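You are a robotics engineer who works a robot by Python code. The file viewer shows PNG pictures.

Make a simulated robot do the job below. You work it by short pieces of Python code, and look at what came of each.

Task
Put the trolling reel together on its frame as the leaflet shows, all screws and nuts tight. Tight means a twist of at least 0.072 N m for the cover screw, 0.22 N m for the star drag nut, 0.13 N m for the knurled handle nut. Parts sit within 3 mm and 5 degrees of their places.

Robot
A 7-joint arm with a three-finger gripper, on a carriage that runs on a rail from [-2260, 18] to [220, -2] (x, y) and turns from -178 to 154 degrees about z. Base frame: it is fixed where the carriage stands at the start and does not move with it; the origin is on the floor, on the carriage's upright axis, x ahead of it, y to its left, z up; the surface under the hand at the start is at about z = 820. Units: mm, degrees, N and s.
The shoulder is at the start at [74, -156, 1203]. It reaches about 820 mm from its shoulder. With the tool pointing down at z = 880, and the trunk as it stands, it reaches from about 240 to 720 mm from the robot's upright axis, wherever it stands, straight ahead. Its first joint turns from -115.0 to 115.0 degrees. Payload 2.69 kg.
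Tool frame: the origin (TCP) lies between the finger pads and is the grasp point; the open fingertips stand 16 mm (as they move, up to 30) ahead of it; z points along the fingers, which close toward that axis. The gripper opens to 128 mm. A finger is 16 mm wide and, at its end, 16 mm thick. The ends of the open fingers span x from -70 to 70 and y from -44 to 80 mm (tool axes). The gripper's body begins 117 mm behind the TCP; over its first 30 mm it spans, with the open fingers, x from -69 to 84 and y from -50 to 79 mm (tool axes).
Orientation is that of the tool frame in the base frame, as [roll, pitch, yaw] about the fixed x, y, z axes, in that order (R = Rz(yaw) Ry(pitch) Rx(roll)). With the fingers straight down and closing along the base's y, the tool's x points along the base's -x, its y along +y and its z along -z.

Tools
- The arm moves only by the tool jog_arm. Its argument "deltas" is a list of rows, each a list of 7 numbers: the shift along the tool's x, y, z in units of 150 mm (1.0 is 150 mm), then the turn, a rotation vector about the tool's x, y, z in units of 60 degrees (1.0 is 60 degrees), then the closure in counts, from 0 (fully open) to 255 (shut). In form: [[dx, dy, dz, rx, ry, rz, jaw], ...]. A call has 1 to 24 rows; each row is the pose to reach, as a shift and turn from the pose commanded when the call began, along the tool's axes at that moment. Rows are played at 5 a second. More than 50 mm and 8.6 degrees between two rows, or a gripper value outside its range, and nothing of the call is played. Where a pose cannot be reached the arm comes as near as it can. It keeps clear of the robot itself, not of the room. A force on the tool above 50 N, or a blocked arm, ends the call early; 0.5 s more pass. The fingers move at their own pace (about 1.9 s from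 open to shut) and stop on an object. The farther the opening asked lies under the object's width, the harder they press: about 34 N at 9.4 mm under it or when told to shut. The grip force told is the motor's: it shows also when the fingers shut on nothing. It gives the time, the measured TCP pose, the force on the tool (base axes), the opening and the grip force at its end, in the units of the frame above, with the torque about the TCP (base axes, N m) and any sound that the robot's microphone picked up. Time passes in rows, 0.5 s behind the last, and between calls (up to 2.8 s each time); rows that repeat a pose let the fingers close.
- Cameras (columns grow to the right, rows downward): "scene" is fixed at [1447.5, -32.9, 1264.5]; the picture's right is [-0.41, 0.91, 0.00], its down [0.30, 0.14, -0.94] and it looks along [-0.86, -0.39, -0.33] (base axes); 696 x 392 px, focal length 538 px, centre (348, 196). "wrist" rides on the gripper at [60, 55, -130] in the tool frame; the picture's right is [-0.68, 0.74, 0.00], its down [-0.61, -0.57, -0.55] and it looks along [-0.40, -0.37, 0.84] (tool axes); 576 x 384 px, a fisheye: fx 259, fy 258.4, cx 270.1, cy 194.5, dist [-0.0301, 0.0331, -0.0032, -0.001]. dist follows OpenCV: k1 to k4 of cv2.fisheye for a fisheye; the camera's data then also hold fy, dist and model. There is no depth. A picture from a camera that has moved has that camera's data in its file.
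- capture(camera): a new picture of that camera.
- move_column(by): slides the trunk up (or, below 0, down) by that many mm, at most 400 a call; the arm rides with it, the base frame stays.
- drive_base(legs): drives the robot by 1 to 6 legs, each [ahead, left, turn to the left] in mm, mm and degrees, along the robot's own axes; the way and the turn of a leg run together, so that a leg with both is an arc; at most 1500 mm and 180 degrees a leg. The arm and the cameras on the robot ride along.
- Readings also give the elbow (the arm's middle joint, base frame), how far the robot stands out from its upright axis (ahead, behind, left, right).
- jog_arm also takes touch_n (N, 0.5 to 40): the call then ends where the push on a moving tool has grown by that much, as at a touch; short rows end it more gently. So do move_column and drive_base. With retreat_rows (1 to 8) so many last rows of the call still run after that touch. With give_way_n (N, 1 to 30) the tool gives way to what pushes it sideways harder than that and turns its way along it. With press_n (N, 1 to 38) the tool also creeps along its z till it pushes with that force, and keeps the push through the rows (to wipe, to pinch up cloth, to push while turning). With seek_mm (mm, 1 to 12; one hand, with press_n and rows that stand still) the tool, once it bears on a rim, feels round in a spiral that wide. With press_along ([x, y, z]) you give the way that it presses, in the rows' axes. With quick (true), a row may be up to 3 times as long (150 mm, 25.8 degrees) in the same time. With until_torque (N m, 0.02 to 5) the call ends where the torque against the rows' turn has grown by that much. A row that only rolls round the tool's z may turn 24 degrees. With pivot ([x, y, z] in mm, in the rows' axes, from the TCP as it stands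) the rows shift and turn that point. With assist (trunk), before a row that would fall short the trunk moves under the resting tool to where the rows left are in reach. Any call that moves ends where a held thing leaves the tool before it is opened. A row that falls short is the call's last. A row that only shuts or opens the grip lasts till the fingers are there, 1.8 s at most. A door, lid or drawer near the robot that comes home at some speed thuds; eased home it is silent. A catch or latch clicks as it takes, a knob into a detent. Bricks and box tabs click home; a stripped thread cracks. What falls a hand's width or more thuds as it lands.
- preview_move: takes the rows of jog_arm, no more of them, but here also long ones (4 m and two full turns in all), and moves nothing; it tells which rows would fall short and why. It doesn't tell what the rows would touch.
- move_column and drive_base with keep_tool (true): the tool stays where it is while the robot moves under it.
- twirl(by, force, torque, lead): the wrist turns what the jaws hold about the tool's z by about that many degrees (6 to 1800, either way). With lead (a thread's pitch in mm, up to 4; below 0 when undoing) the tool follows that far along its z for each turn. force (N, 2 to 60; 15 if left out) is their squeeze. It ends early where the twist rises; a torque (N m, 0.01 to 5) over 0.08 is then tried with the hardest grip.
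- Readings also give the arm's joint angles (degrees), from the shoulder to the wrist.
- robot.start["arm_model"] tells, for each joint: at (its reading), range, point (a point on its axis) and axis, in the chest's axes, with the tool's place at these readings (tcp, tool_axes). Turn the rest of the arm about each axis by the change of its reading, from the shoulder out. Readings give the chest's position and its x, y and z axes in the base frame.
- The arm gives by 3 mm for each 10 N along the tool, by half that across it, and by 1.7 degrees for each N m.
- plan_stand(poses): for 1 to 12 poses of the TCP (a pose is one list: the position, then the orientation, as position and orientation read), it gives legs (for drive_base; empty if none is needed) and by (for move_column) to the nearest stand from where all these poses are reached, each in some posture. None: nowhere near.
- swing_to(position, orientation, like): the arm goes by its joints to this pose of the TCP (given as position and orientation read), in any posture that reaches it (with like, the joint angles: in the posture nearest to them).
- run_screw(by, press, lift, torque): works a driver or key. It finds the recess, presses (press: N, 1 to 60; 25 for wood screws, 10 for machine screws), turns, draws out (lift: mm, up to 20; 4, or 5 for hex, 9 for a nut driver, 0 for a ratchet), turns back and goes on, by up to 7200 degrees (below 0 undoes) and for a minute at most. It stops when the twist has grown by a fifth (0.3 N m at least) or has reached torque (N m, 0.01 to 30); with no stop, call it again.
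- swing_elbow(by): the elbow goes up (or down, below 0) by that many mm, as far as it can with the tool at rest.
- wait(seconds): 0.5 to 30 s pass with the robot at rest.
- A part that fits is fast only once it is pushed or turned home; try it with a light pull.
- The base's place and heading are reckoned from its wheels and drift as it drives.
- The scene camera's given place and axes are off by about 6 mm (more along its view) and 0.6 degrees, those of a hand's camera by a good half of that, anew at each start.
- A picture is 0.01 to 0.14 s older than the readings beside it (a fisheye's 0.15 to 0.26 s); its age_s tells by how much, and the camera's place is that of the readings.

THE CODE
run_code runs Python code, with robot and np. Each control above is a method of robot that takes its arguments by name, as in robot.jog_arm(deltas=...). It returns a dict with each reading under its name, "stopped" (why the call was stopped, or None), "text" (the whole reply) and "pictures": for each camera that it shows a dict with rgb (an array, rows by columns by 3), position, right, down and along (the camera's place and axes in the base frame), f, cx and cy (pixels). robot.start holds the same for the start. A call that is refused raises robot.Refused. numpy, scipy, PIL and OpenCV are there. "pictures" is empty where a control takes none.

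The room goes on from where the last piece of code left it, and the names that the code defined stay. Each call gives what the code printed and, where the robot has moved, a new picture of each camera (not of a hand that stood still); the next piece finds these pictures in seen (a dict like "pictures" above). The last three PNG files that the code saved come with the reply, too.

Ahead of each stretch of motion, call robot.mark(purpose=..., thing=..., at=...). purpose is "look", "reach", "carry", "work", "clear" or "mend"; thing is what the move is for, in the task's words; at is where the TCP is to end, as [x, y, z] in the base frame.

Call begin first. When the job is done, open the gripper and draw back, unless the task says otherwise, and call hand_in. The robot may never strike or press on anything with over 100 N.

Request:
begin()

```text
The code runs in /workdir/runs/start0.
time_s: 0.0
position: [254.8, -481.8, 1167.1]
orientation: [-180.0, 0.0, 180.0]
wrist_force: [-0.3, -0.6, -0.1]
torque: [0.0, -0.03, -0.01]
gripper_width: 127.9
grasp_force: 0.1
joint angles: [84.9, -23.9, 21.5, 84.5, -25.8, 88.1, -86.8]
elbow: [140.2, -277.6, 1479.2]
trunk travel left (down, up): [-840.0, 150.0]
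robot x, y, heading: [-2.6, -3.1, -0.1]
stands out: [431.0, 2471.0, 233.0, 532.0]
chest position: [-0.0, -0.4, 1222.8]
chest axes: [[1.0, 0.0, 0.0], [0.0, 1.0, 0.0], [0.0, 0.0, 1.0]]
at 0 s; pictures: scene, wrist
```

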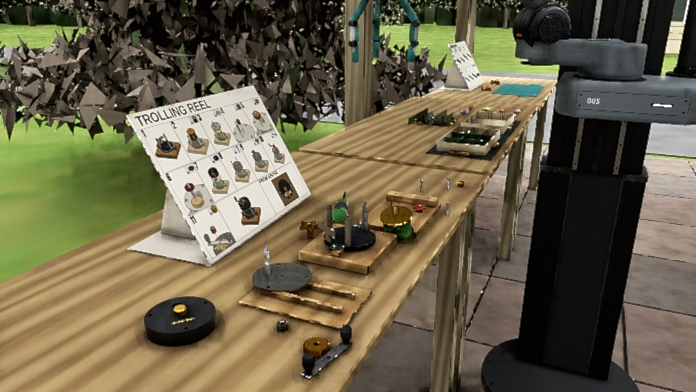

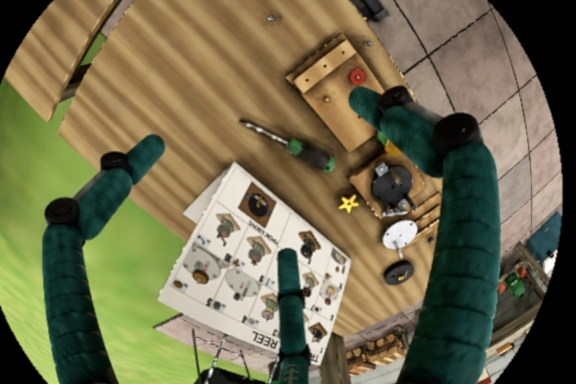

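```python
from PIL import Image
import cv2, os
print(robot.start.keys())
for k,v in robot.start.items():
    if k not in('pictures',): print(k, v)
for c,p in robot.start['pictures'].items():
    print(c,{k:v for k,v in p.items() if k!='rgb'})
def save(name,rgb,box=None,s=1):
    im=Image.fromarray(np.asarray(rgb).astype('uint8'))
    if box: im=im.crop(box)
    im=im.resize((int(im.width*s),int(im.height*s)),Image.LANCZOS)
    im.save(name)
S0=robot.start['pictures']['scene'];W0=robot.start['pictures']['wrist']
save('a.png',S0['rgb'],(120,75,320,275),6)
save('b.png',S0['rgb'],(230,165,480,392),5)
save('c.png',W0['rgb'],(140,0,460,384),3.5)
print([m for m in dir(robot) if not m.startswith('_')])
```

```text
dict_keys(['stopped', 'text', 'time_s', 'position', 'orientation', 'wrist_force', 'torque', 'gripper_width', 'grasp_force', 'joint angles', 'elbow', 'trunk travel left (down, up)', 'robot x, y, heading', 'stands out', 'chest position', 'chest axes', 'pictures', 'arm_model'])
stopped None
text time_s: 0.0
position: [254.8, -481.8, 1167.1]
orientation: [-180.0, 0.0, 180.0]
wrist_force: [-0.3, -0.6, -0.1]
torque: [0.0, -0.03, -0.01]
gripper_width: 127.9
grasp_force: 0.1
joint angles: [84.9, -23.9, 21.5, 84.5, -25.8, 88.1, -86.8]
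elbow: [140.2, -277.6, 1479.2]
trunk travel left (down, up): [-840.0, 150.0]
robot x, y, heading: [-2.6, -3.1, -0.1]
stands out: [431.0, 2471.0, 233.0, 532.0]
chest position: [-0.0, -0.4, 1222.8]
chest axes: [[1.0, 0.0, 0.0], [0.0, 1.0, 0.0], [0.0, 0.0, 1.0]]
time_s 0.0
position [254.8, -481.8, 1167.1]
orientation [-180.0, 0.0, 180.0]
wrist_force [-0.3, -0.6, -0.1]
torque [0.0, -0.03, -0.01]
gripper_width 127.9
grasp_force 0.1
joint angles [84.9, -23.9, 21.5, 84.5, -25.8, 88.1, -86.8]
elbow [140.2, -277.6, 1479.2]
trunk travel left (down, up) [-840.0, 150.0]
robot x, y, heading [-2.6, -3.1, -0.1]
stands out [431.0, 2471.0, 233.0, 532.0]
chest position [-0.0, -0.4, 1222.8]
chest axes [[1.0, 0.0, 0.0], [0.0, 1.0, 0.0], [0.0, 0.0, 1.0]]
arm_model {'at': [84.9, -23.92, 21.48, 84.5, -25.77, 88.05, -86.75], 'range': [[-112.0, 112.0], [-135.0, 135.0], [-18.0, 155.0], [2.0, 147.0], [-164.0, 164.0], [-164.0, 164.0], [-172.0, 172.0]], 'point': [[60.0, 0.0, -100.0], [74.0, -156.4, -20.0], [74.0, -156.4, 0.0], [140.8, -276.9, 254.4], [180.3, -348.1, 267.6], [254.2, -481.3, 224.0], [254.2, -481.3, 154.0]], 'axis': [[0.0, 0.0, -1.0], [0.0, 0.0, -1.0], [0.8745, 0.4851, 0.0], [0.8745, 0.4851, 0.0], [0.4663, -0.8407, -0.2753], [0.8649, 0.0484, -0.4996], [0.0006, -0.0001, -1.0]], 'slides': [False, False, False, False, False, False, False], 'tcp': [254.4, -481.3, -56.0], 'tool_axes': [[-1.0, 0.0007, -0.0006], [0.0007, 1.0, -0.0001], [0.0006, -0.0001, -1.0]]}
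scene {'position': array([1447.5,  -32.9, 1264.5]), 'right': array([-0.4104,  0.9119,  0.    ]), 'down': array([ 0.302 ,  0.1359, -0.9436]), 'along': array([-0.8604, -0.3873, -0.3312]), 'f': 537.5, 'cx': 348.0, 'cy': 196.0, 'age_s': 0.091}
wrist {'position': array([ 195.5, -425.4, 1296. ]), 'right': array([0.6766, 0.7364, 0.0011]), 'down': array([ 0.6148, -0.5657,  0.5496]), 'along': array([ 0.4053, -0.3712, -0.8354]), 'f': 259.0, 'cx': 270.1, 'cy': 194.5, 'fy': 258.4, 'dist': array([-0.0301,  0.0331, -0.0032, -0.001 ]), 'model': 'fisheye', 'age_s': 0.195}
['Refused', 'start']
at 0 s; pictures: a.png, b.png, c.png
```

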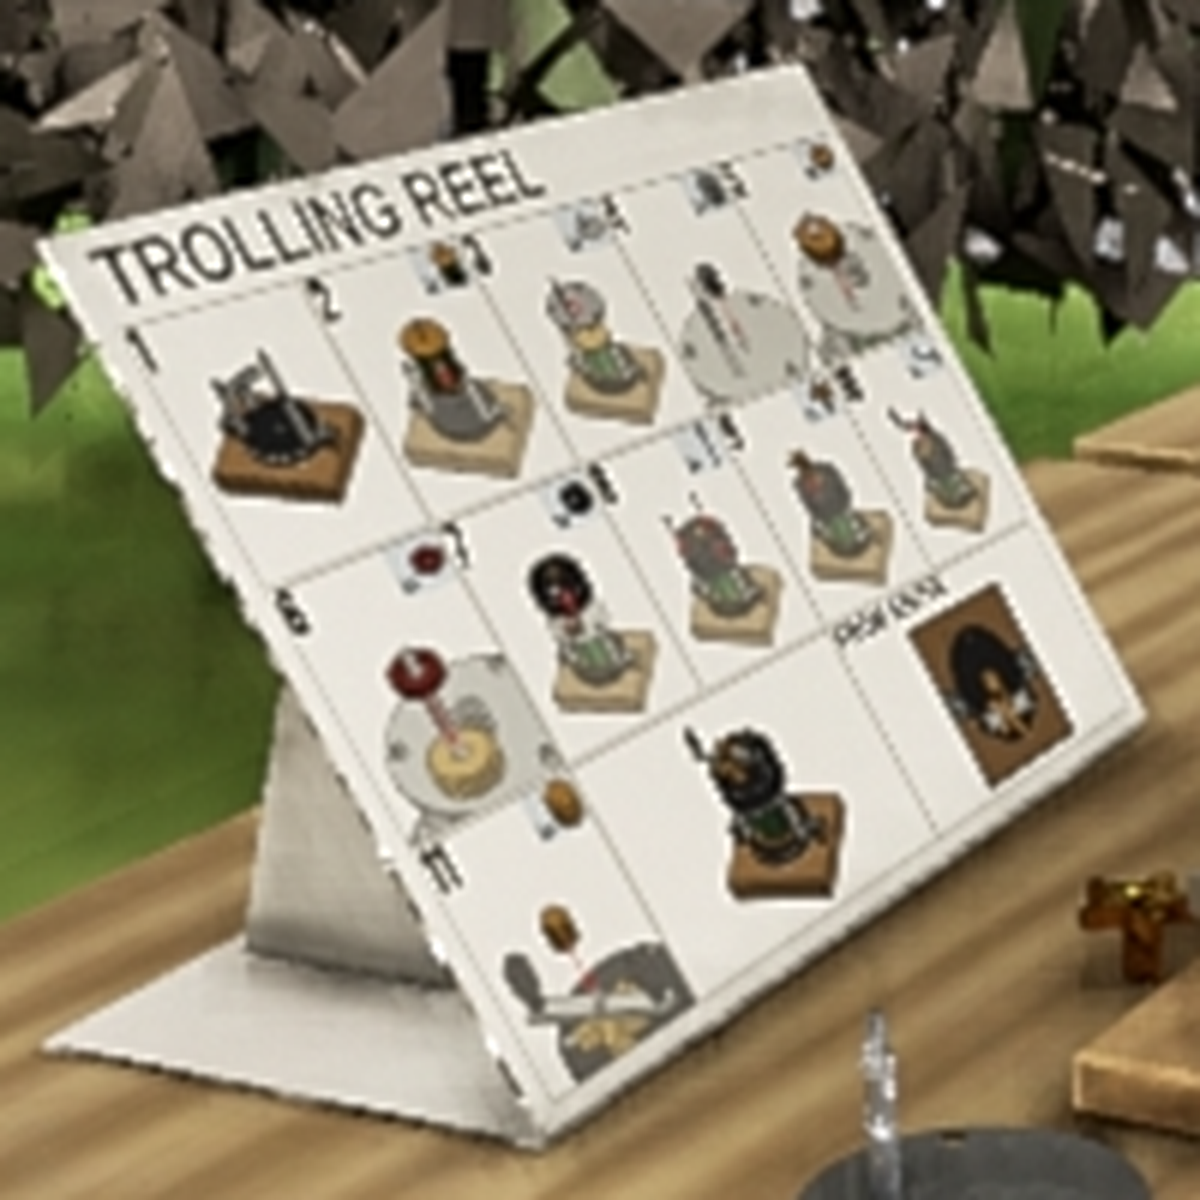

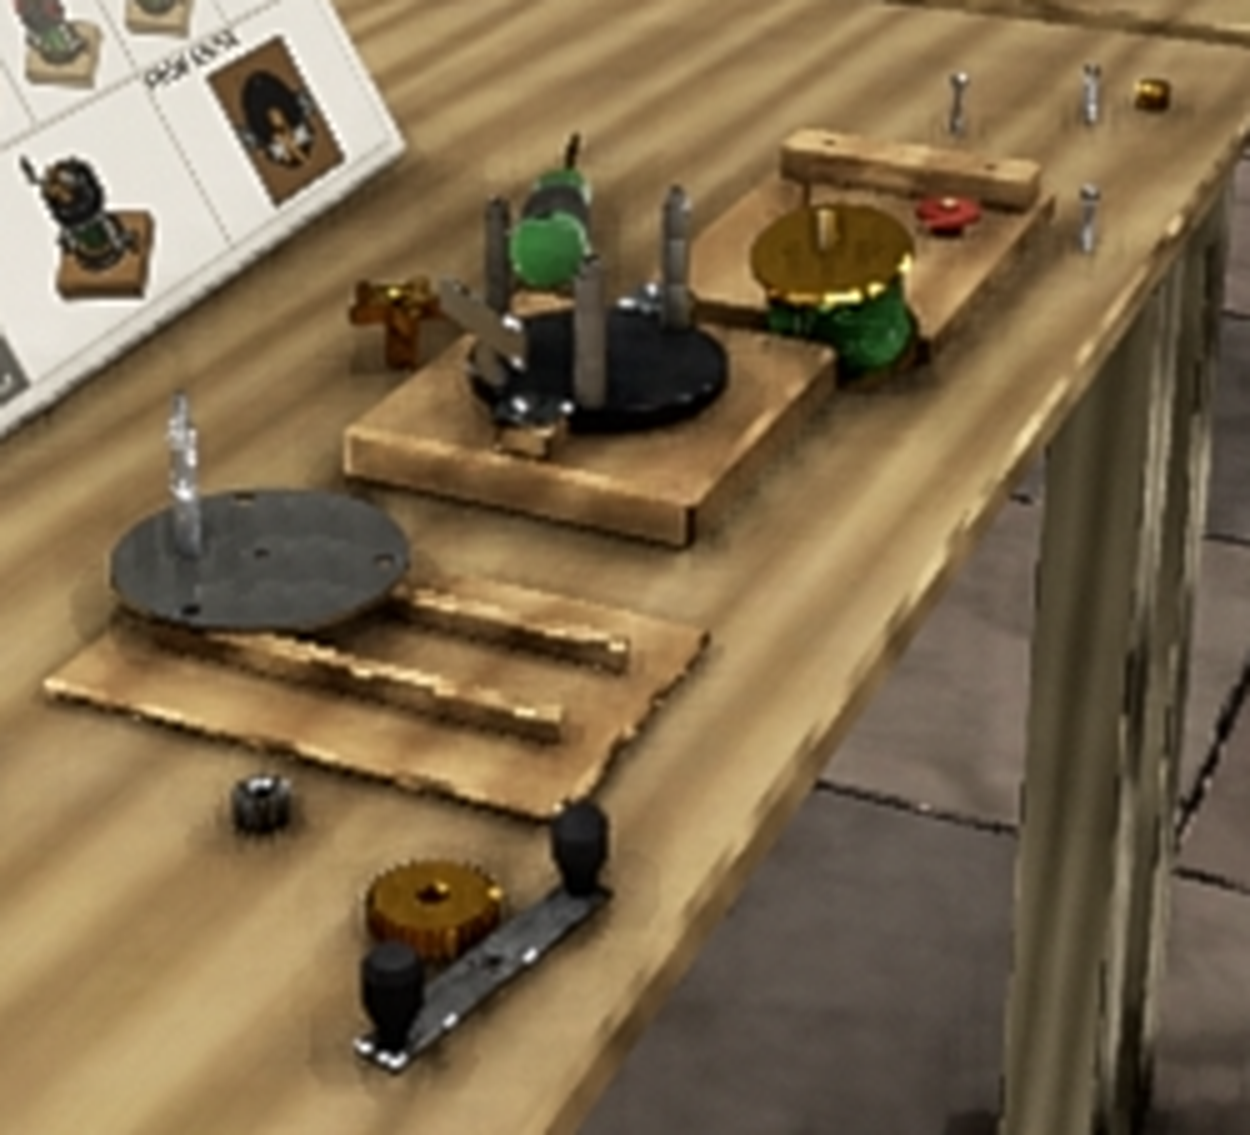

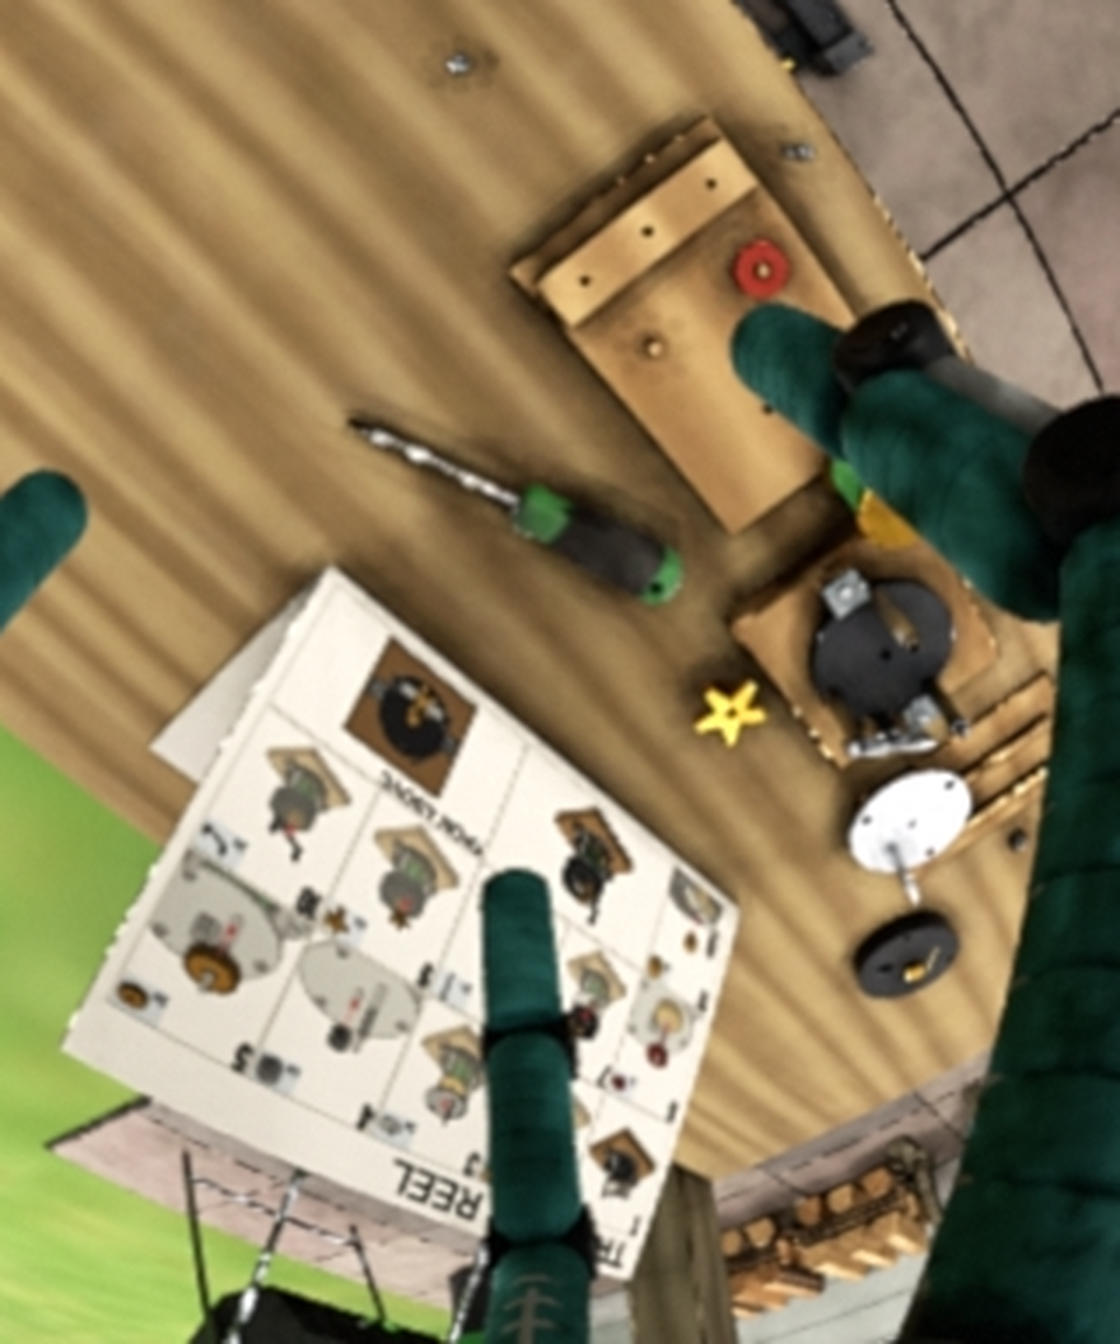

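```python
from scipy.spatial.transform import Rotation as Rot
from scipy.optimize import least_squares
np.set_printoptions(precision=2,suppress=True,linewidth=160)
def camR(p): return np.array([p['right'],p['down'],p['along']],float)
def ray(p,u,v):
    if p.get('model')=='fisheye':
        x=(u-p['cx'])/p['f'];y=(v-p['cy'])/p['fy'];td=np.hypot(x,y);t=td;k=p['dist']
        for i in range(20):
            t=td/(1+k[0]*t**2+k[1]*t**4+k[2]*t**6+k[3]*t**8)
        d=np.array([x/td*np.sin(t),y/td*np.sin(t),np.cos(t)])
    else:
        d=np.array([(u-p['cx'])/p['f'],(v-p['cy'])/p['f'],1.]);d/=np.linalg.norm(d)
    return camR(p).T@d
def proj(p,X):
    X=np.asarray(X,float)
    c=(X-p['position'])@camR(p).T
    if p.get('model')=='fisheye':
        r=np.hypot(c[...,0],c[...,1])+1e-9;t=np.arctan2(r,c[...,2]);k=p['dist']
        td=t*(1+k[0]*t**2+k[1]*t**4+k[2]*t**6+k[3]*t**8)
        return np.stack([p['cx']+p['f']*td*c[...,0]/r,p['cy']+p['fy']*td*c[...,1]/r],-1)
    return np.stack([p['cx']+p['f']*c[...,0]/c[...,2],p['cy']+p['f']*c[...,1]/c[...,2]],-1)
def onz(p,u,v,z):
    d=ray(p,u,v);return p['position']+d*(z-p['position'][2])/d[2]
def tri(obs):
    A=np.zeros((3,3));b=np.zeros(3)
    for p,u,v in obs:
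        d=ray(p,u,v);M=np.eye(3)-np.outer(d,d);A+=M;b+=M@p['position']
    X=np.linalg.solve(A,b)
    return X,[np.round(proj(p,X)-[u,v],1) for p,u,v in obs]
def avg(cam,n=6):
    ps=[robot.capture(camera=cam)['pictures'][cam] for i in range(n)]
    p=dict(ps[-1]);p['rgb']=np.mean([q['rgb'].astype(float) for q in ps],0);return p
def rect(p,O,U,V,w,h,res):
    # picture of plane O+u*U+v*V
    uu,vv=np.meshgrid(np.arange(int(w/res))*res,np.arange(int(h/res))*res)
    X=np.asarray(O,float)+uu[...,None]*np.asarray(U,float)+vv[...,None]*np.asarray(V,float)
    m=proj(p,X).astype('float32')
    return np.clip(cv2.remap(p['rgb'].astype('float32'),m[...,0],m[...,1],cv2.INTER_CUBIC),0,255).astype('uint8')
sb=lambda x,y:(230+x/5-.5,165+y/5-.5)
sa=lambda x,y:(120+x/6-.5,75+y/6-.5)
wc=lambda x,y:(140+x/3.5-.5,y/3.5-.5)
pts={'washer':(sb(947,210),wc(762,269)),'star':(sb(398,292),wc(732,712)),'platehole':(sb(260,553),wc(911,823)),
'screwA':(sb(1089,190),wc(800,152)),'screwB':(sb(959,77),wc(457,63)),'pinion':(sb(261,788),wc(1019,838)),
'leafBR':(sa(1148,715),wc(331,567)),'leafBL':(sa(540,1145),wc(738,907)),'leafTR':(sa(803,62),wc(63,1047)),'leafTL':(sa(38,243),wc(630,1280)),
'tip':(sb(575,137),wc(350,422)),'shafttop':(sb(180,395),wc(915,900))}
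P={}
for k,(a,b) in pts.items():
    X,e=tri([(S0,*a),(W0,*b)]);P[k]=X;print(k,X,e)
SA=avg('scene',12);WA=avg('wrist',12)
print(np.std(SA['rgb']-S0['rgb']),np.std(WA['rgb']-W0['rgb']))
```

```text
washer [ 338.09 -349.02  838.89] [array([ 2.8, -0.1]), array([-2. ,  2.7])]
star [ 550.19 -518.32  846.71] [array([2.5, 1.1]), array([-1.2,  2.3])]
platehole [ 750.88 -465.82  835.66] [array([2.1, 1. ]), array([-0.7,  1.3])]
screwA [ 299.34 -294.73  844.51] [array([ 2.4, -0.4]), array([-1.8,  2.3])]
screwB [ 161.67 -397.67  844.79] [array([ 2.3, -0.1]), array([-1.8,  3. ])]
pinion [ 863.27 -396.86  826.92] [array([3.5, 1.4]), array([-0.9,  1.6])]
leafBR [ 318.   -640.32  819.9 ] [array([1.3, 0.7]), array([-0.8,  1.7])]
leafBL [ 745.56 -621.93  818.5 ] [array([1.9, 1.3]), array([-0.6,  1.4])]
leafTR [ 324.84 -792.42 1083.79] [array([0.2, 0.5]), array([-0.3,  0.8])]
leafTL [ 753.6  -772.13 1085.82] [array([0.1, 0.4]), array([-0. ,  0.2])]
tip [ 263.72 -570.36  817.59] [array([1.8, 0.6]), array([-1.2,  2.3])]
shafttop [ 760.11 -489.58  893.75] [array([1.5, 0.9]), array([-0.5,  1. ])]
0.8216782997794325 6.5573474658351705
at 0 s; pictures: none, as the robot has not moved
```

```python
O=P['leafTL'];U=(P['leafTR']-O);w=np.linalg.norm(U);U/=w;V=P['leafBL']-O;h=np.linalg.norm(V);V/=h
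print(w,h)
Image.fromarray(rect(SA,O-10*U-10*V,U,V,w+20,h+20,0.3)).save('a.png')
Image.fromarray(rect(WA,O-10*U-10*V,U,V,w+20,h+20,0.3)).save('b.png')
Image.fromarray(rect(WA,[1100,-700,820],[-1,0,0],[0,1,0],1100,500,0.7)).save('c.png')
```

```text
429.2497562165359 306.73025611148563
at 0 s; pictures: a.png, b.png, c.png
```

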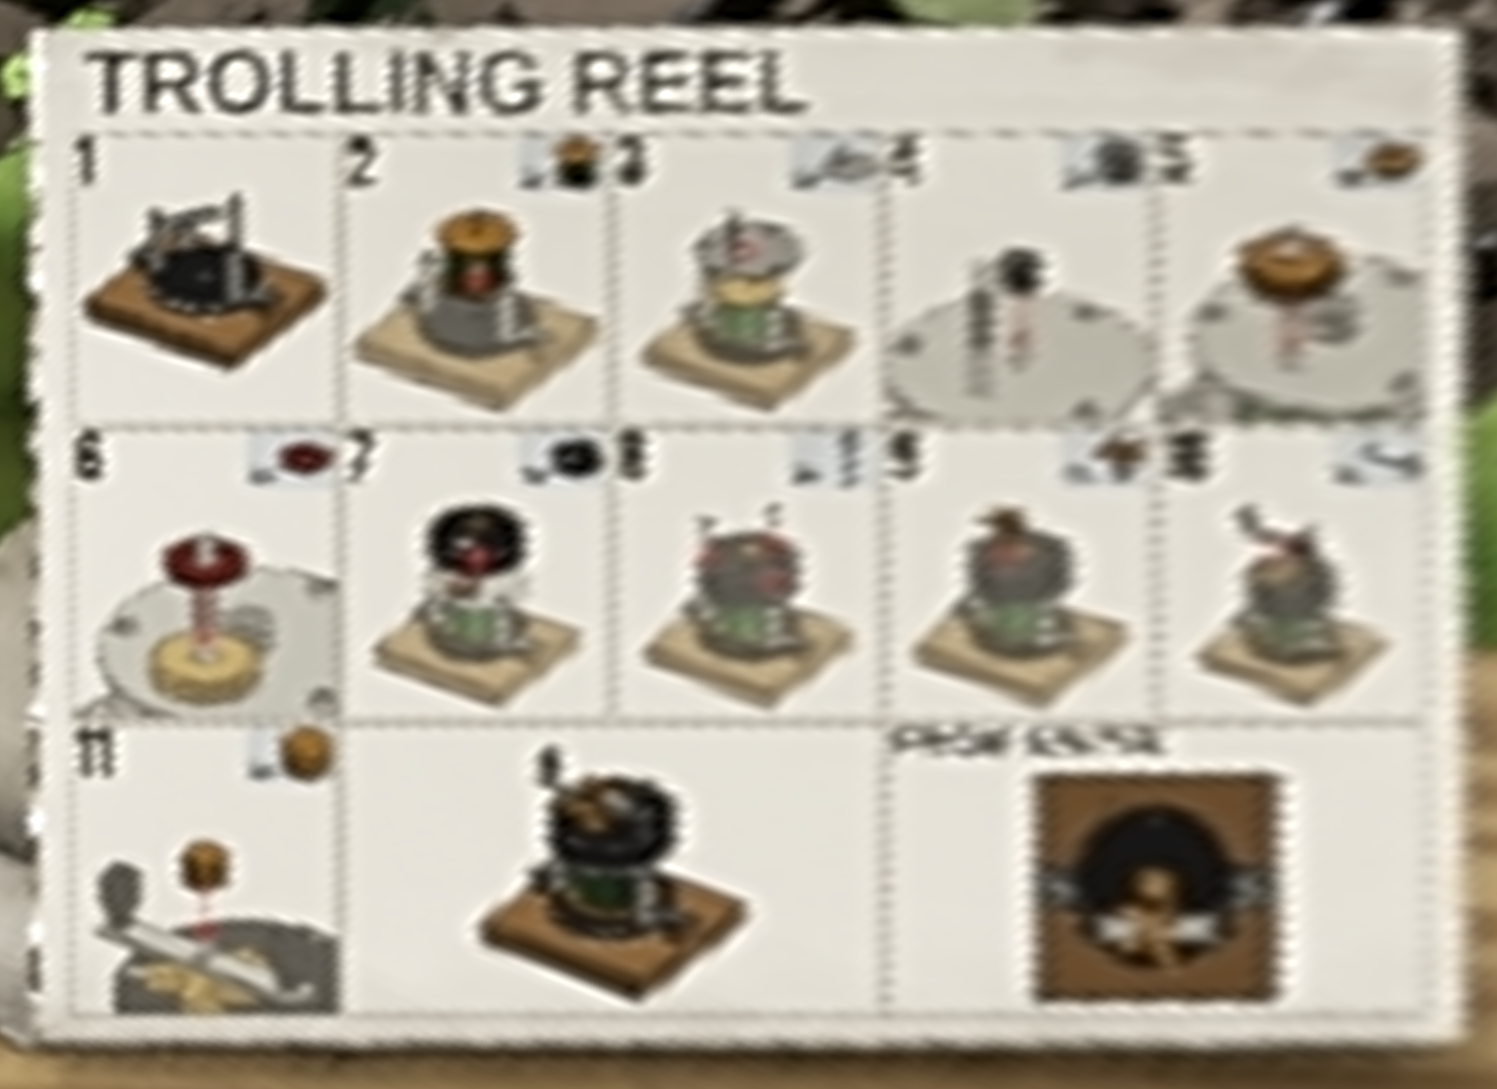

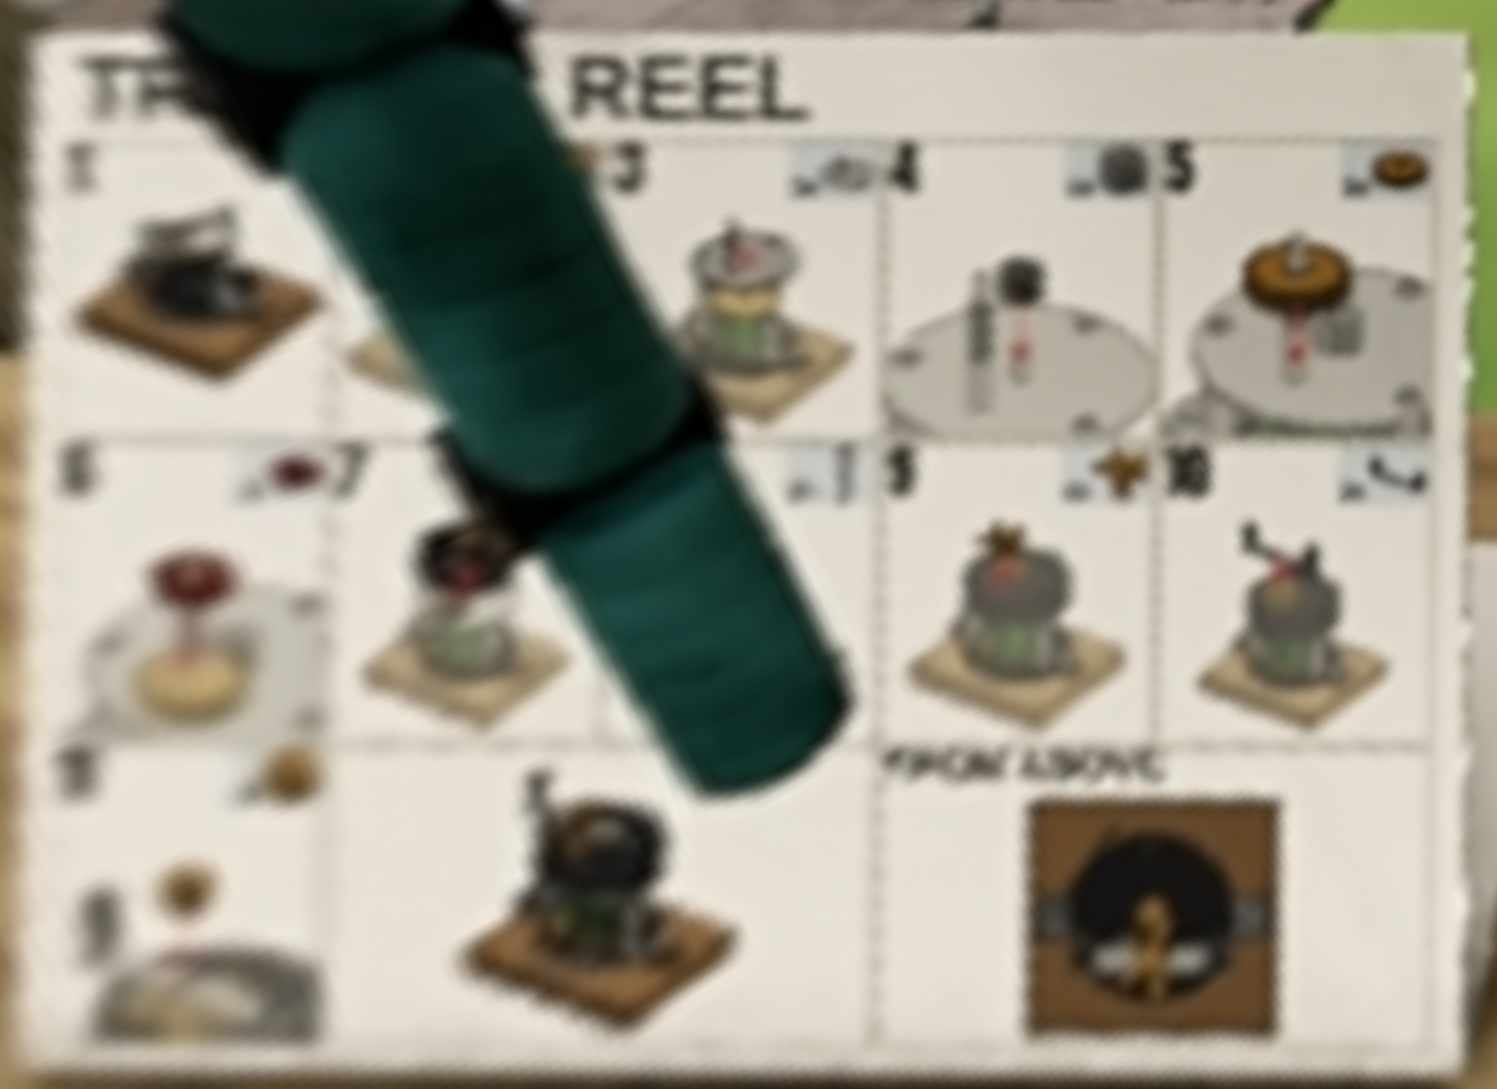

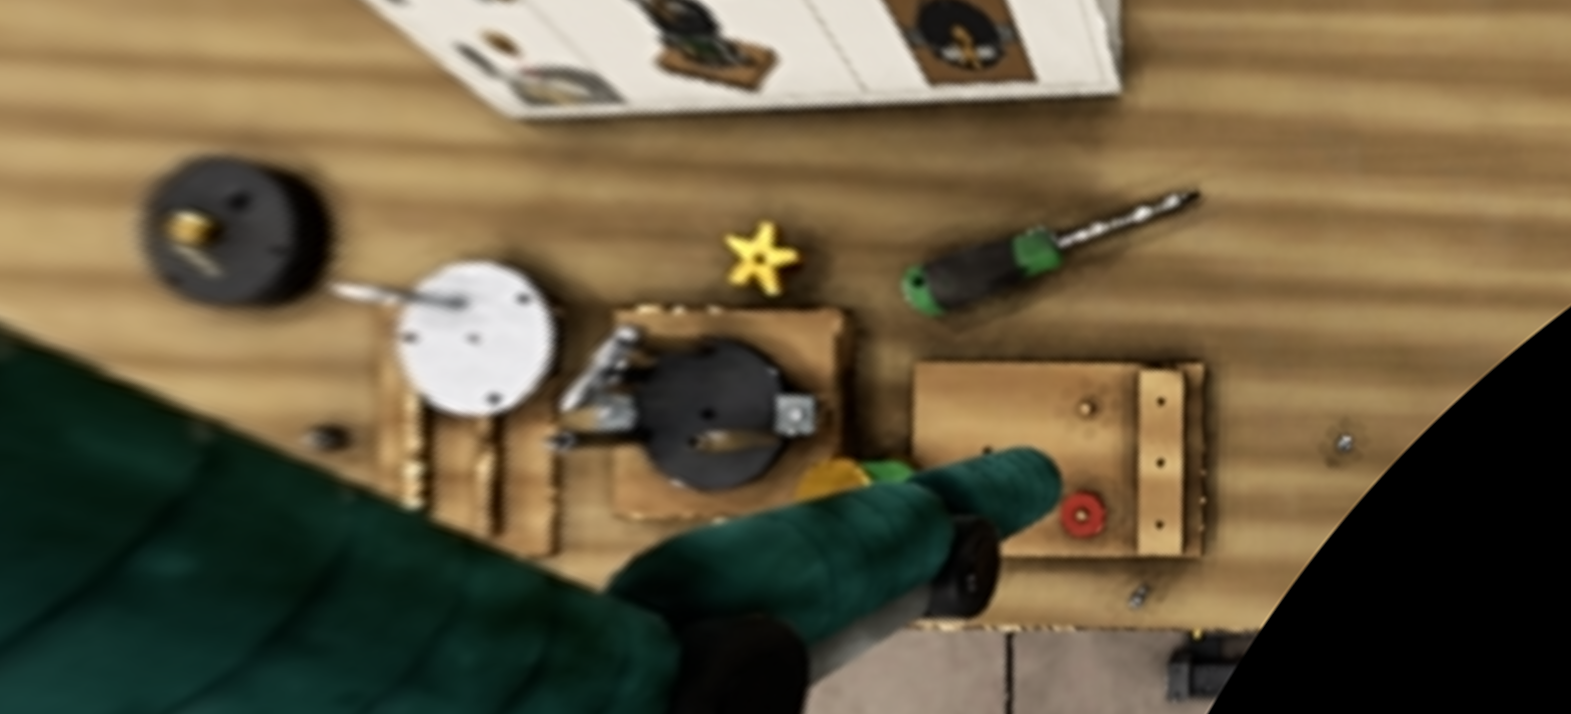

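```python
c={'cover':onz(S0,180,311,845),'gear':onz(S0,*sb(433,893),832),'handle':onz(S0,*sb(492,960),823),'pinion':P['pinion'],'plate':P['platehole'],
'frame':onz(W0,*wc(885,654),850),'spool':onz(S0,*sb(830,250),880),'nut':onz(S0,*sb(1152,93),828),'screwC':onz(S0,*sb(1092,70),845)}
for k,v in c.items():
    try:
        r=robot.plan_stand(poses=[[float(v[0]),float(v[1]),float(v[2]),180,0,180]])
        print(k,v,np.hypot(v[0]-220,v[1]+2),r['text'])
    except Exception as e: print(k,v,e)
Image.fromarray(rect(SA,[1100,-700,820],[-1,0,0],[0,1,0],1100,500,0.7)).save('c.png')
save('a.png',SA['rgb'],(130,280,370,392),6)
save('b.png',SA['rgb'],(370,165,480,245),12)
```

```text
cover [ 922.22 -539.09  845.  ] 884.0650377259872 legs: None
by: None
gear [ 894.7 -329.5  832. ] 749.9837577519824 legs: None
by: None
handle [ 903.79 -307.19  823.  ] 748.803131674289 legs: None
by: None
pinion [ 863.27 -396.86  826.92] 754.7972265814624 legs: None
by: None
plate [ 750.88 -465.82  835.66] 704.9599608009288 legs: None
by: None
frame [ 577.85 -411.52  850.  ] 543.8391843782122 legs: [[157.5, -1.2, 0.0]]
by: 0.0
spool [ 510.48 -352.23  880.  ] 455.01705229601174 legs: [[69.2, -0.5, 0.0]]
by: 0.0
nut [  99.2  -316.85  828.  ] 337.2257001649605 legs: []
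by: 0.0
screwC [ 126.07 -343.17  845.  ] 353.8631302396568 legs: []
by: 0.0
at 0 s; pictures: scene, wrist, c.png, a.png, b.png
```

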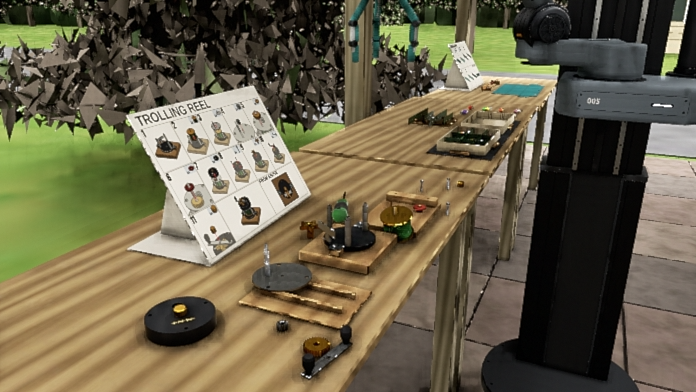

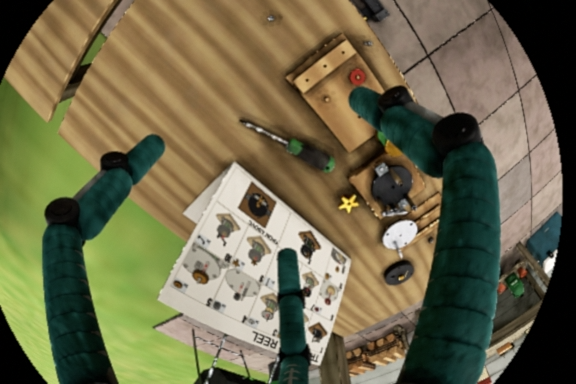

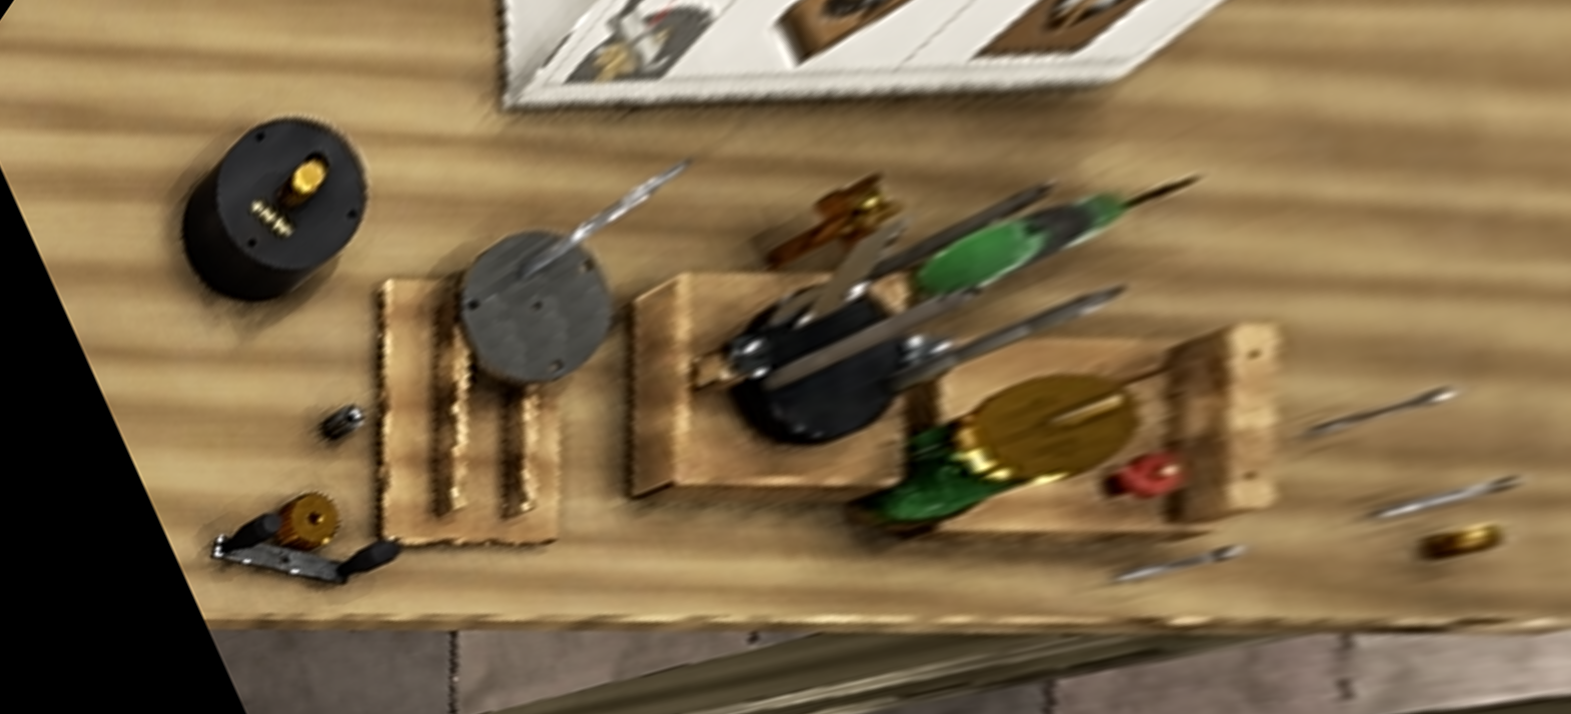

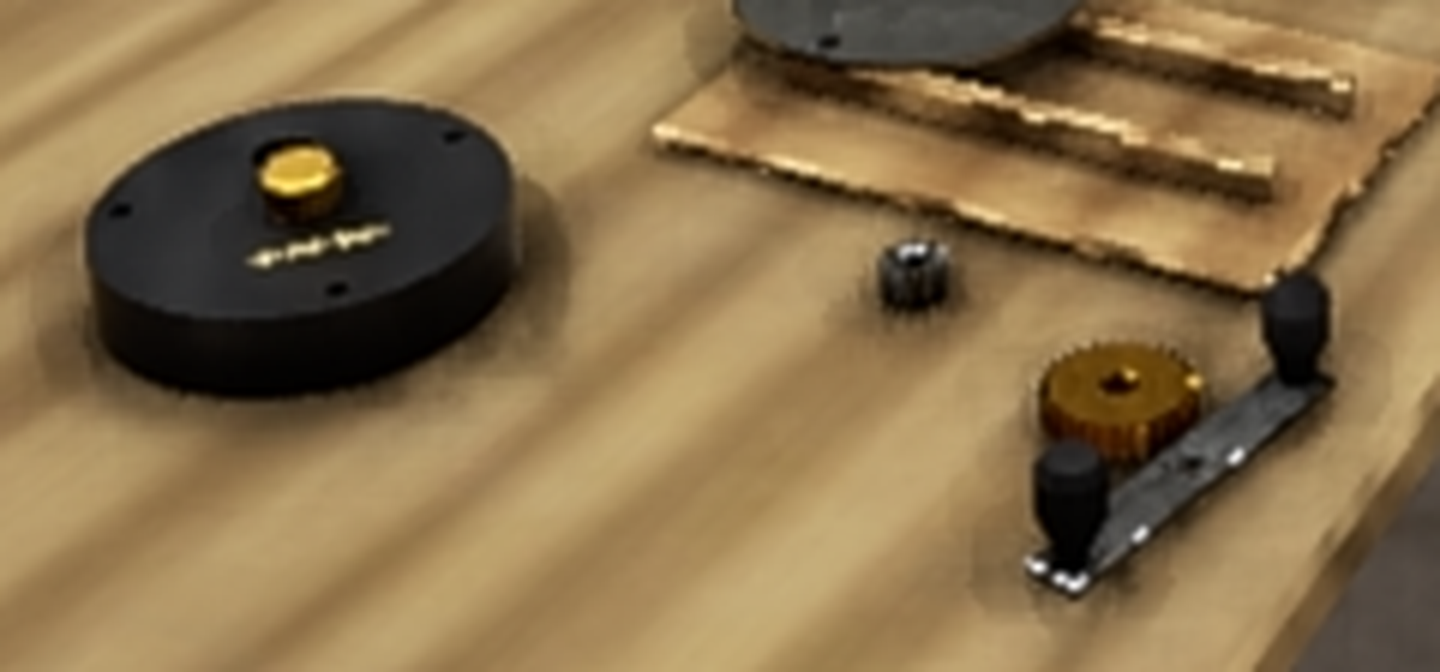

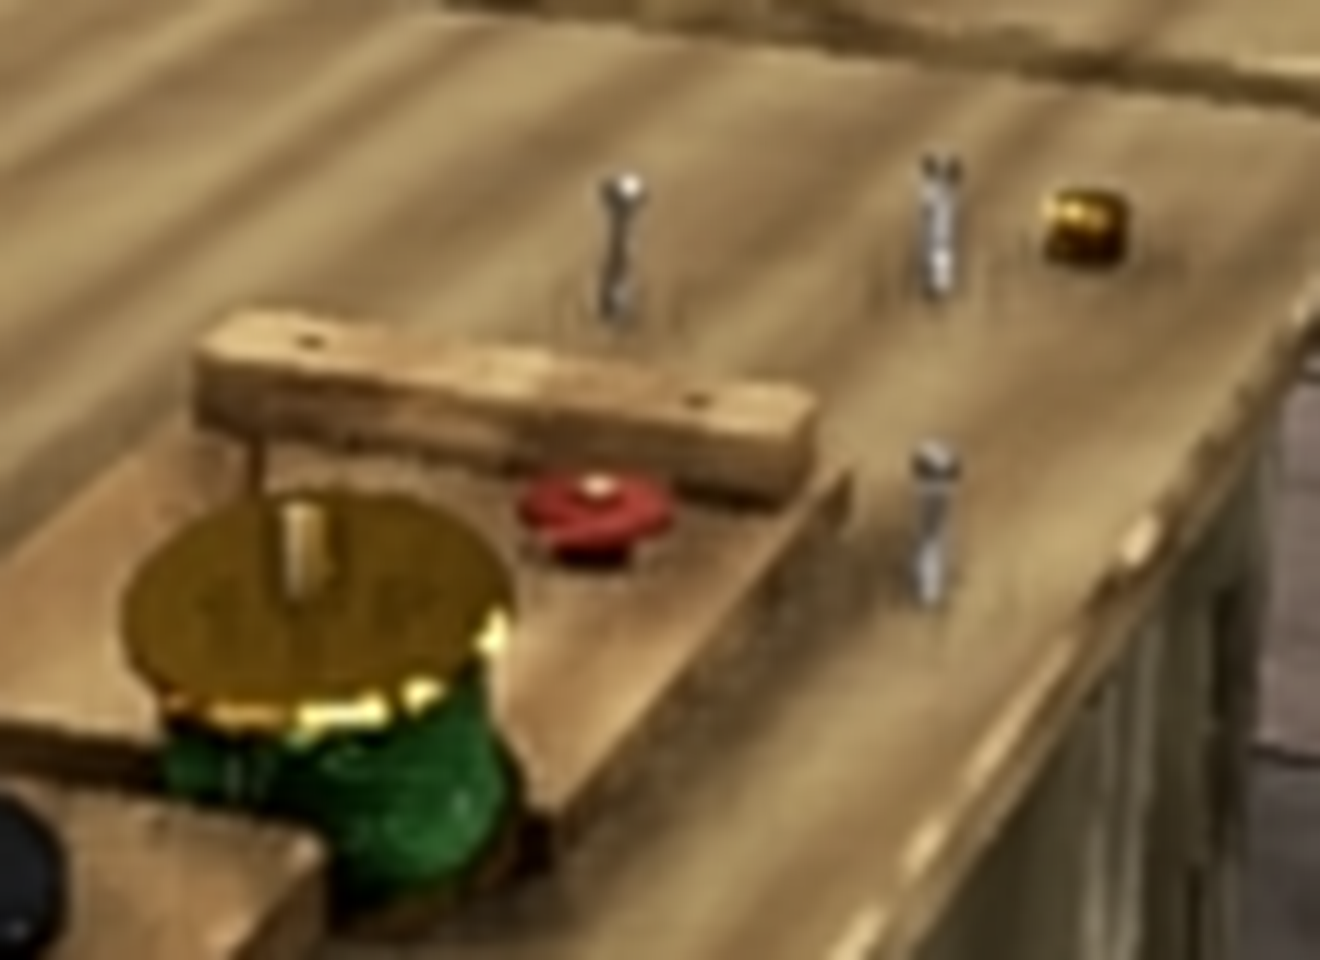

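```python
AM=robot.start['arm_model']
AT=np.array(AM['at']);RG=np.array(AM['range']);PT=np.array(AM['point']);AX=np.array(AM['axis']);AX/=np.linalg.norm(AX,axis=1)[:,None]
def Rz(a): return Rot.from_euler('z',a,degrees=True).as_matrix()
def fk(q,base=(0,0,0),cz=1222.8,full=False):
    R=np.eye(3);t=np.zeros(3);pts=[]
    for i in range(7):
        pts.append(R@PT[i]+t)
        Ri=Rot.from_rotvec(AX[i]*np.radians(q[i]-AT[i])).as_matrix()
        t=t+R@(PT[i]-Ri@PT[i]);R=R@Ri
    p=R@np.array(AM['tcp'])+t;Rt=R@np.array(AM['tool_axes']).T
    B=Rz(base[2]);o=np.array([base[0],base[1],cz])
    if full: return B@p+o,B@Rt,[B@x+o for x in pts]
    return B@p+o,B@Rt
def ik(p,R,q0,base,cz,w=0.05):
    def f(q):
        a,b=fk(q,base,cz)
        return np.r_[a-p,Rot.from_matrix(b@R.T).as_rotvec()*300,w*(q-q0)]
    r=least_squares(f,np.clip(q0,RG[:,0]+.1,RG[:,1]-.1),bounds=(RG[:,0],RG[:,1]))
    return r.x,np.linalg.norm(r.fun[:6])
def Rdown(yaw): return Rot.from_euler('xyz',[180,0,yaw],degrees=True).as_matrix()
def eul(R): return [float(x) for x in Rot.from_matrix(R).as_euler('xyz',degrees=True)]
def tilt(R,az,ang):
    # lean the fingers toward azimuth az by ang
    a=np.radians(az);ax=np.array([np.sin(a),-np.cos(a),0]);return Rot.from_rotvec(ax*np.radians(ang)).as_matrix()@R
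print(fk(AT),tilt(Rdown(180),0,30)[:,2])
for k in ['plate','pinion','gear','handle','cover']:
    v=c[k]+[0,0,20];az=np.degrees(np.arctan2(v[1]+2,v[0]-220))
    for t in [0,5,10,15,20,25,30,35,40,45,50]:
        R=tilt(Rdown(180),az,t)
        q,e=ik(v,R,np.array([0,0,60,50,0,80,0.]),(220,-2,-35),v[2]+280*np.cos(np.radians(t))+10,0.002)
        r=robot.plan_stand(poses=[[*map(float,v),*eul(R)]])
        print(k,t,q.round(0),round(e,1),r['text'].replace('\n',' '))
        if r['legs'] is not None: break
```

```text
(array([ 254.4, -481.3, 1166.8]), array([[-1.,  0.,  0.],
       [ 0.,  1., -0.],
       [-0., -0., -1.]])) [ 0.5   0.   -0.87]
plate 0 [ 11.  -6.  65.  58. -18.  66. -58.] 0.0 legs: None by: None
plate 5 [ 13.  -8.  60.  71. -14.  52. -53.] 0.0 legs: [[217.0, -1.7, 0.0], [0.0, 0.0, 15.0]] by: 0.0
pinion 0 [ -4.  -0.  84.  16. -28.  95. -60.] 9.5 legs: None by: None
pinion 5 [  0.  -5.  74.  39. -21.  73. -50.] 0.0 legs: None by: None
pinion 10 [  4. -10.  66.  57. -15.  55. -43.] 0.0 legs: None by: None
pinion 15 [  7. -14.  60.  69. -12.  41. -37.] 0.0 legs: [[217.0, -1.7, 0.0], [0.0, 0.0, 30.0]] by: -100.0
gear 0 [-10.  -0.  84.  16. -29.  95. -54.] 6.4 legs: None by: None
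gear 5 [ -4.  -8.  72.  43. -20.  71. -43.] 0.0 legs: None by: None
gear 10 [ -0. -13.  65.  59. -15.  54. -36.] 0.0 legs: None by: None
gear 15 [  3. -17.  60.  70. -13.  40. -29.] 0.0 legs: [[217.0, -1.7, 0.0], [0.0, 0.0, 30.0]] by: -100.0
handle 0 [-12.  -0.  84.  16. -29.  95. -52.] 5.8 legs: None by: None
handle 5 [ -6.  -8.  72.  43. -20.  71. -40.] 0.0 legs: None by: None
handle 10 [ -2. -14.  65.  59. -15.  54. -33.] 0.0 legs: None by: None
handle 15 [  2. -18.  60.  70. -13.  40. -27.] 0.0 legs: [[217.0, -1.7, 0.0], [0.0, 0.0, 30.0]] by: -100.0
cover 0 [  3.  -0.  85.  16. -22.  78. -60.] 104.5 legs: None by: None
cover 5 [  3.  -0.  85.  16. -21.  75. -59.] 87.0 legs: None by: None
cover 10 [  3.  -0.  85.  16. -20.  71. -57.] 69.6 legs: None by: None
cover 15 [  3.  -0.  85.  16. -19.  68. -56.] 52.3 legs: None by: None
cover 20 [  3.  -0.  85.  16. -18.  65. -55.] 35.2 legs: None by: None
cover 25 [  3.  -0.  85.  16. -16.  62. -54.] 18.3 legs: None by: None
cover 30 [  3.  -0.  84.  16. -16.  59. -53.] 1.7 legs: None by: None
cover 35 [ 10. -10.  71.  45. -11.  34. -42.] 0.0 legs: None by: None
cover 40 [ 15. -16.  66.  57. -13.  20. -33.] 0.0 legs: None by: None
cover 45 [ 12. -12.  61.  68. -19.   7. -20.] 0.0 legs: [[217.0, -1.7, 0.0], [0.0, 0.0, 30.0]] by: -100.0
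at 0 s; pictures: scene, wrist
```

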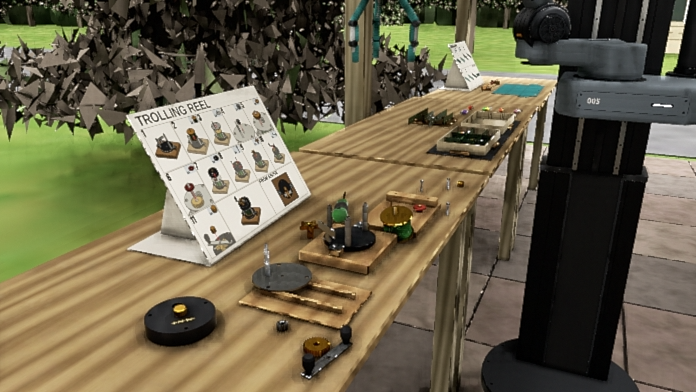

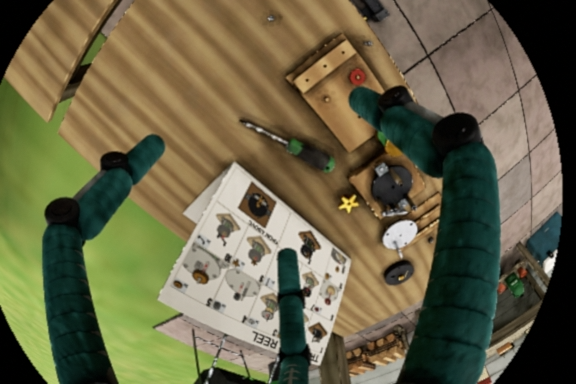

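```python
ST={'r':robot.start,'jaw':0}
LOG=[]
def pose(r=None):
    r=r or ST['r'];return np.array(r['position'],float),Rot.from_euler('xyz',r['orientation'],degrees=True).as_matrix()
def rep(r,full=False):
    ST['r']=r
    if full: print(r['text'])
    else:
        print('pos',r['position'],'ori',r['orientation'],'F',r['wrist_force'],'T',r['torque'],'w',r['gripper_width'],'g',r['grasp_force'],'q',r['joint angles'],'cz',r['chest position'][2],'| stopped:',r['stopped'])
        for l in r['text'].split('\n'):
            if l.split(':')[0] not in ('time_s','position','orientation','wrist_force','torque','gripper_width','grasp_force','joint angles','elbow','trunk travel left (down, up)','robot x, y, heading','stands out','chest position','chest axes'): print('   >',l)
    return r
VIEWS={}
def snap(name,n=6):
    p=avg('wrist',n);p['tcp'],p['Rt']=pose();p['w']=ST['r']['gripper_width'];VIEWS[name]=p;return p
WA['tcp'],WA['Rt']=pose(robot.start);WA['w']=127.9;VIEWS['start']=WA
robot.mark(purpose='reach',thing='spool',at=[495,-345,890])
r=rep(robot.drive_base(legs=[[220,-2,0],[0,0,-30]]),True)
```

```text
time_s: 3.3
position: [184.1, -545.7, 1167.3]
orientation: [-179.9, 0.1, 148.8]
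wrist_force: [-0.2, -0.5, 0.0]
torque: [0.0, 0.02, 0.01]
gripper_width: 127.9
grasp_force: 0.1
joint angles: [84.9, -23.9, 21.5, 84.5, -25.7, 88.1, -86.8]
elbow: [195.4, -312.0, 1477.3]
trunk travel left (down, up): [-840.0, 150.0]
robot x, y, heading: [216.3, -1.2, -31.2]
stands out: [335.0, 2372.0, 233.0, 1475.0]
chest position: [216.0, -1.2, 1222.5]
chest axes: [[0.8562, -0.5167, -0.0001], [0.5167, 0.8562, -0.0001], [0.0002, 0.0, 1.0]]
at 3 s; pictures: scene, wrist
```

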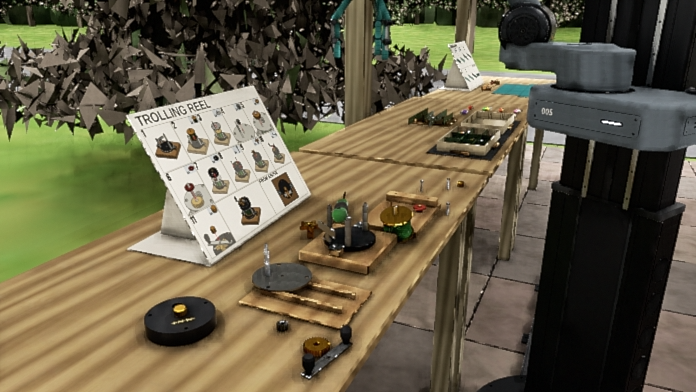

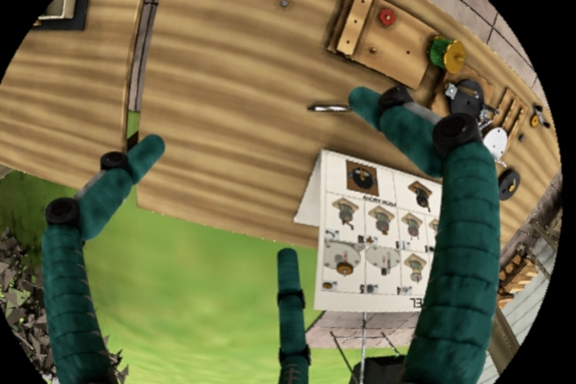

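```python
from scipy.spatial.transform import Slerp
def mkrows(wps,step=40,astep=7.5,start=None,jaw0=None):
    # wps: list of (p,R,jaw); None keeps the last value
    p0,R0=start or pose();pp,Rp=p0,R0;jp=ST['jaw'] if jaw0 is None else jaw0;rows=[]
    for w in wps:
        p,R,j=w[:3];st=w[3] if len(w)>3 else step
        p=pp if p is None else np.array(p,float);R=Rp if R is None else R;j=jp if j is None else j
        rv=Rot.from_matrix(Rp.T@R).as_rotvec()
        n=max(1,int(np.ceil(max(np.linalg.norm(p-pp)/st,np.degrees(np.linalg.norm(rv))/astep))))
        for i in range(1,n+1):
            a=i/n;pi=pp+(p-pp)*a;Ri=Rp@Rot.from_rotvec(rv*a).as_matrix()
            rows.append([*map(float,R0.T@(pi-p0)/150),*map(float,np.degrees(Rot.from_matrix(R0.T@Ri).as_rotvec())/60),float(j)])
        pp,Rp,jp=p,R,j
    return rows
def go(wps,step=40,astep=7.5,hold=0,full=False,**kw):
    rows=mkrows(wps,step,astep);rows+=[rows[-1]]*hold
    assert len(rows)<=24,len(rows)
    r=robot.jog_arm(deltas=rows,**kw);ST['jaw']=rows[-1][6]
    return rep(r,full)
def pv(wps,step=40,astep=7.5):
    print(robot.preview_move(deltas=mkrows(wps,step,astep))['text'])
snap('v1')
pv([([400,-480,1020],Rdown(170),0),([495,-345,1000],Rdown(180),0)])
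go([([400,-480,1020],Rdown(170),0)])
p=snap('v2')
Image.fromarray(rect(p,O-10*U-10*V,U,V,w+20,h+20,0.3)).save('b.png')
save('a.png',p['rgb'],None,2.5)
```

```text
every row is in reach
pos [402.3, -476.8, 1016.9] ori [180.0, 0.0, 170.3] F [-0.1, 0.0, 0.0] T [-0.01, 0.03, -0.03] w 127.9 g 0.0 q [70.3, -41.2, 27.8, 114.9, -11.2, 43.4, -61.8] cz 1222.5 | stopped: None
   > joints allow a turn about the tool's z of: [250.0, -110.0]
at 5 s; pictures: scene, wrist, b.png, a.png
```

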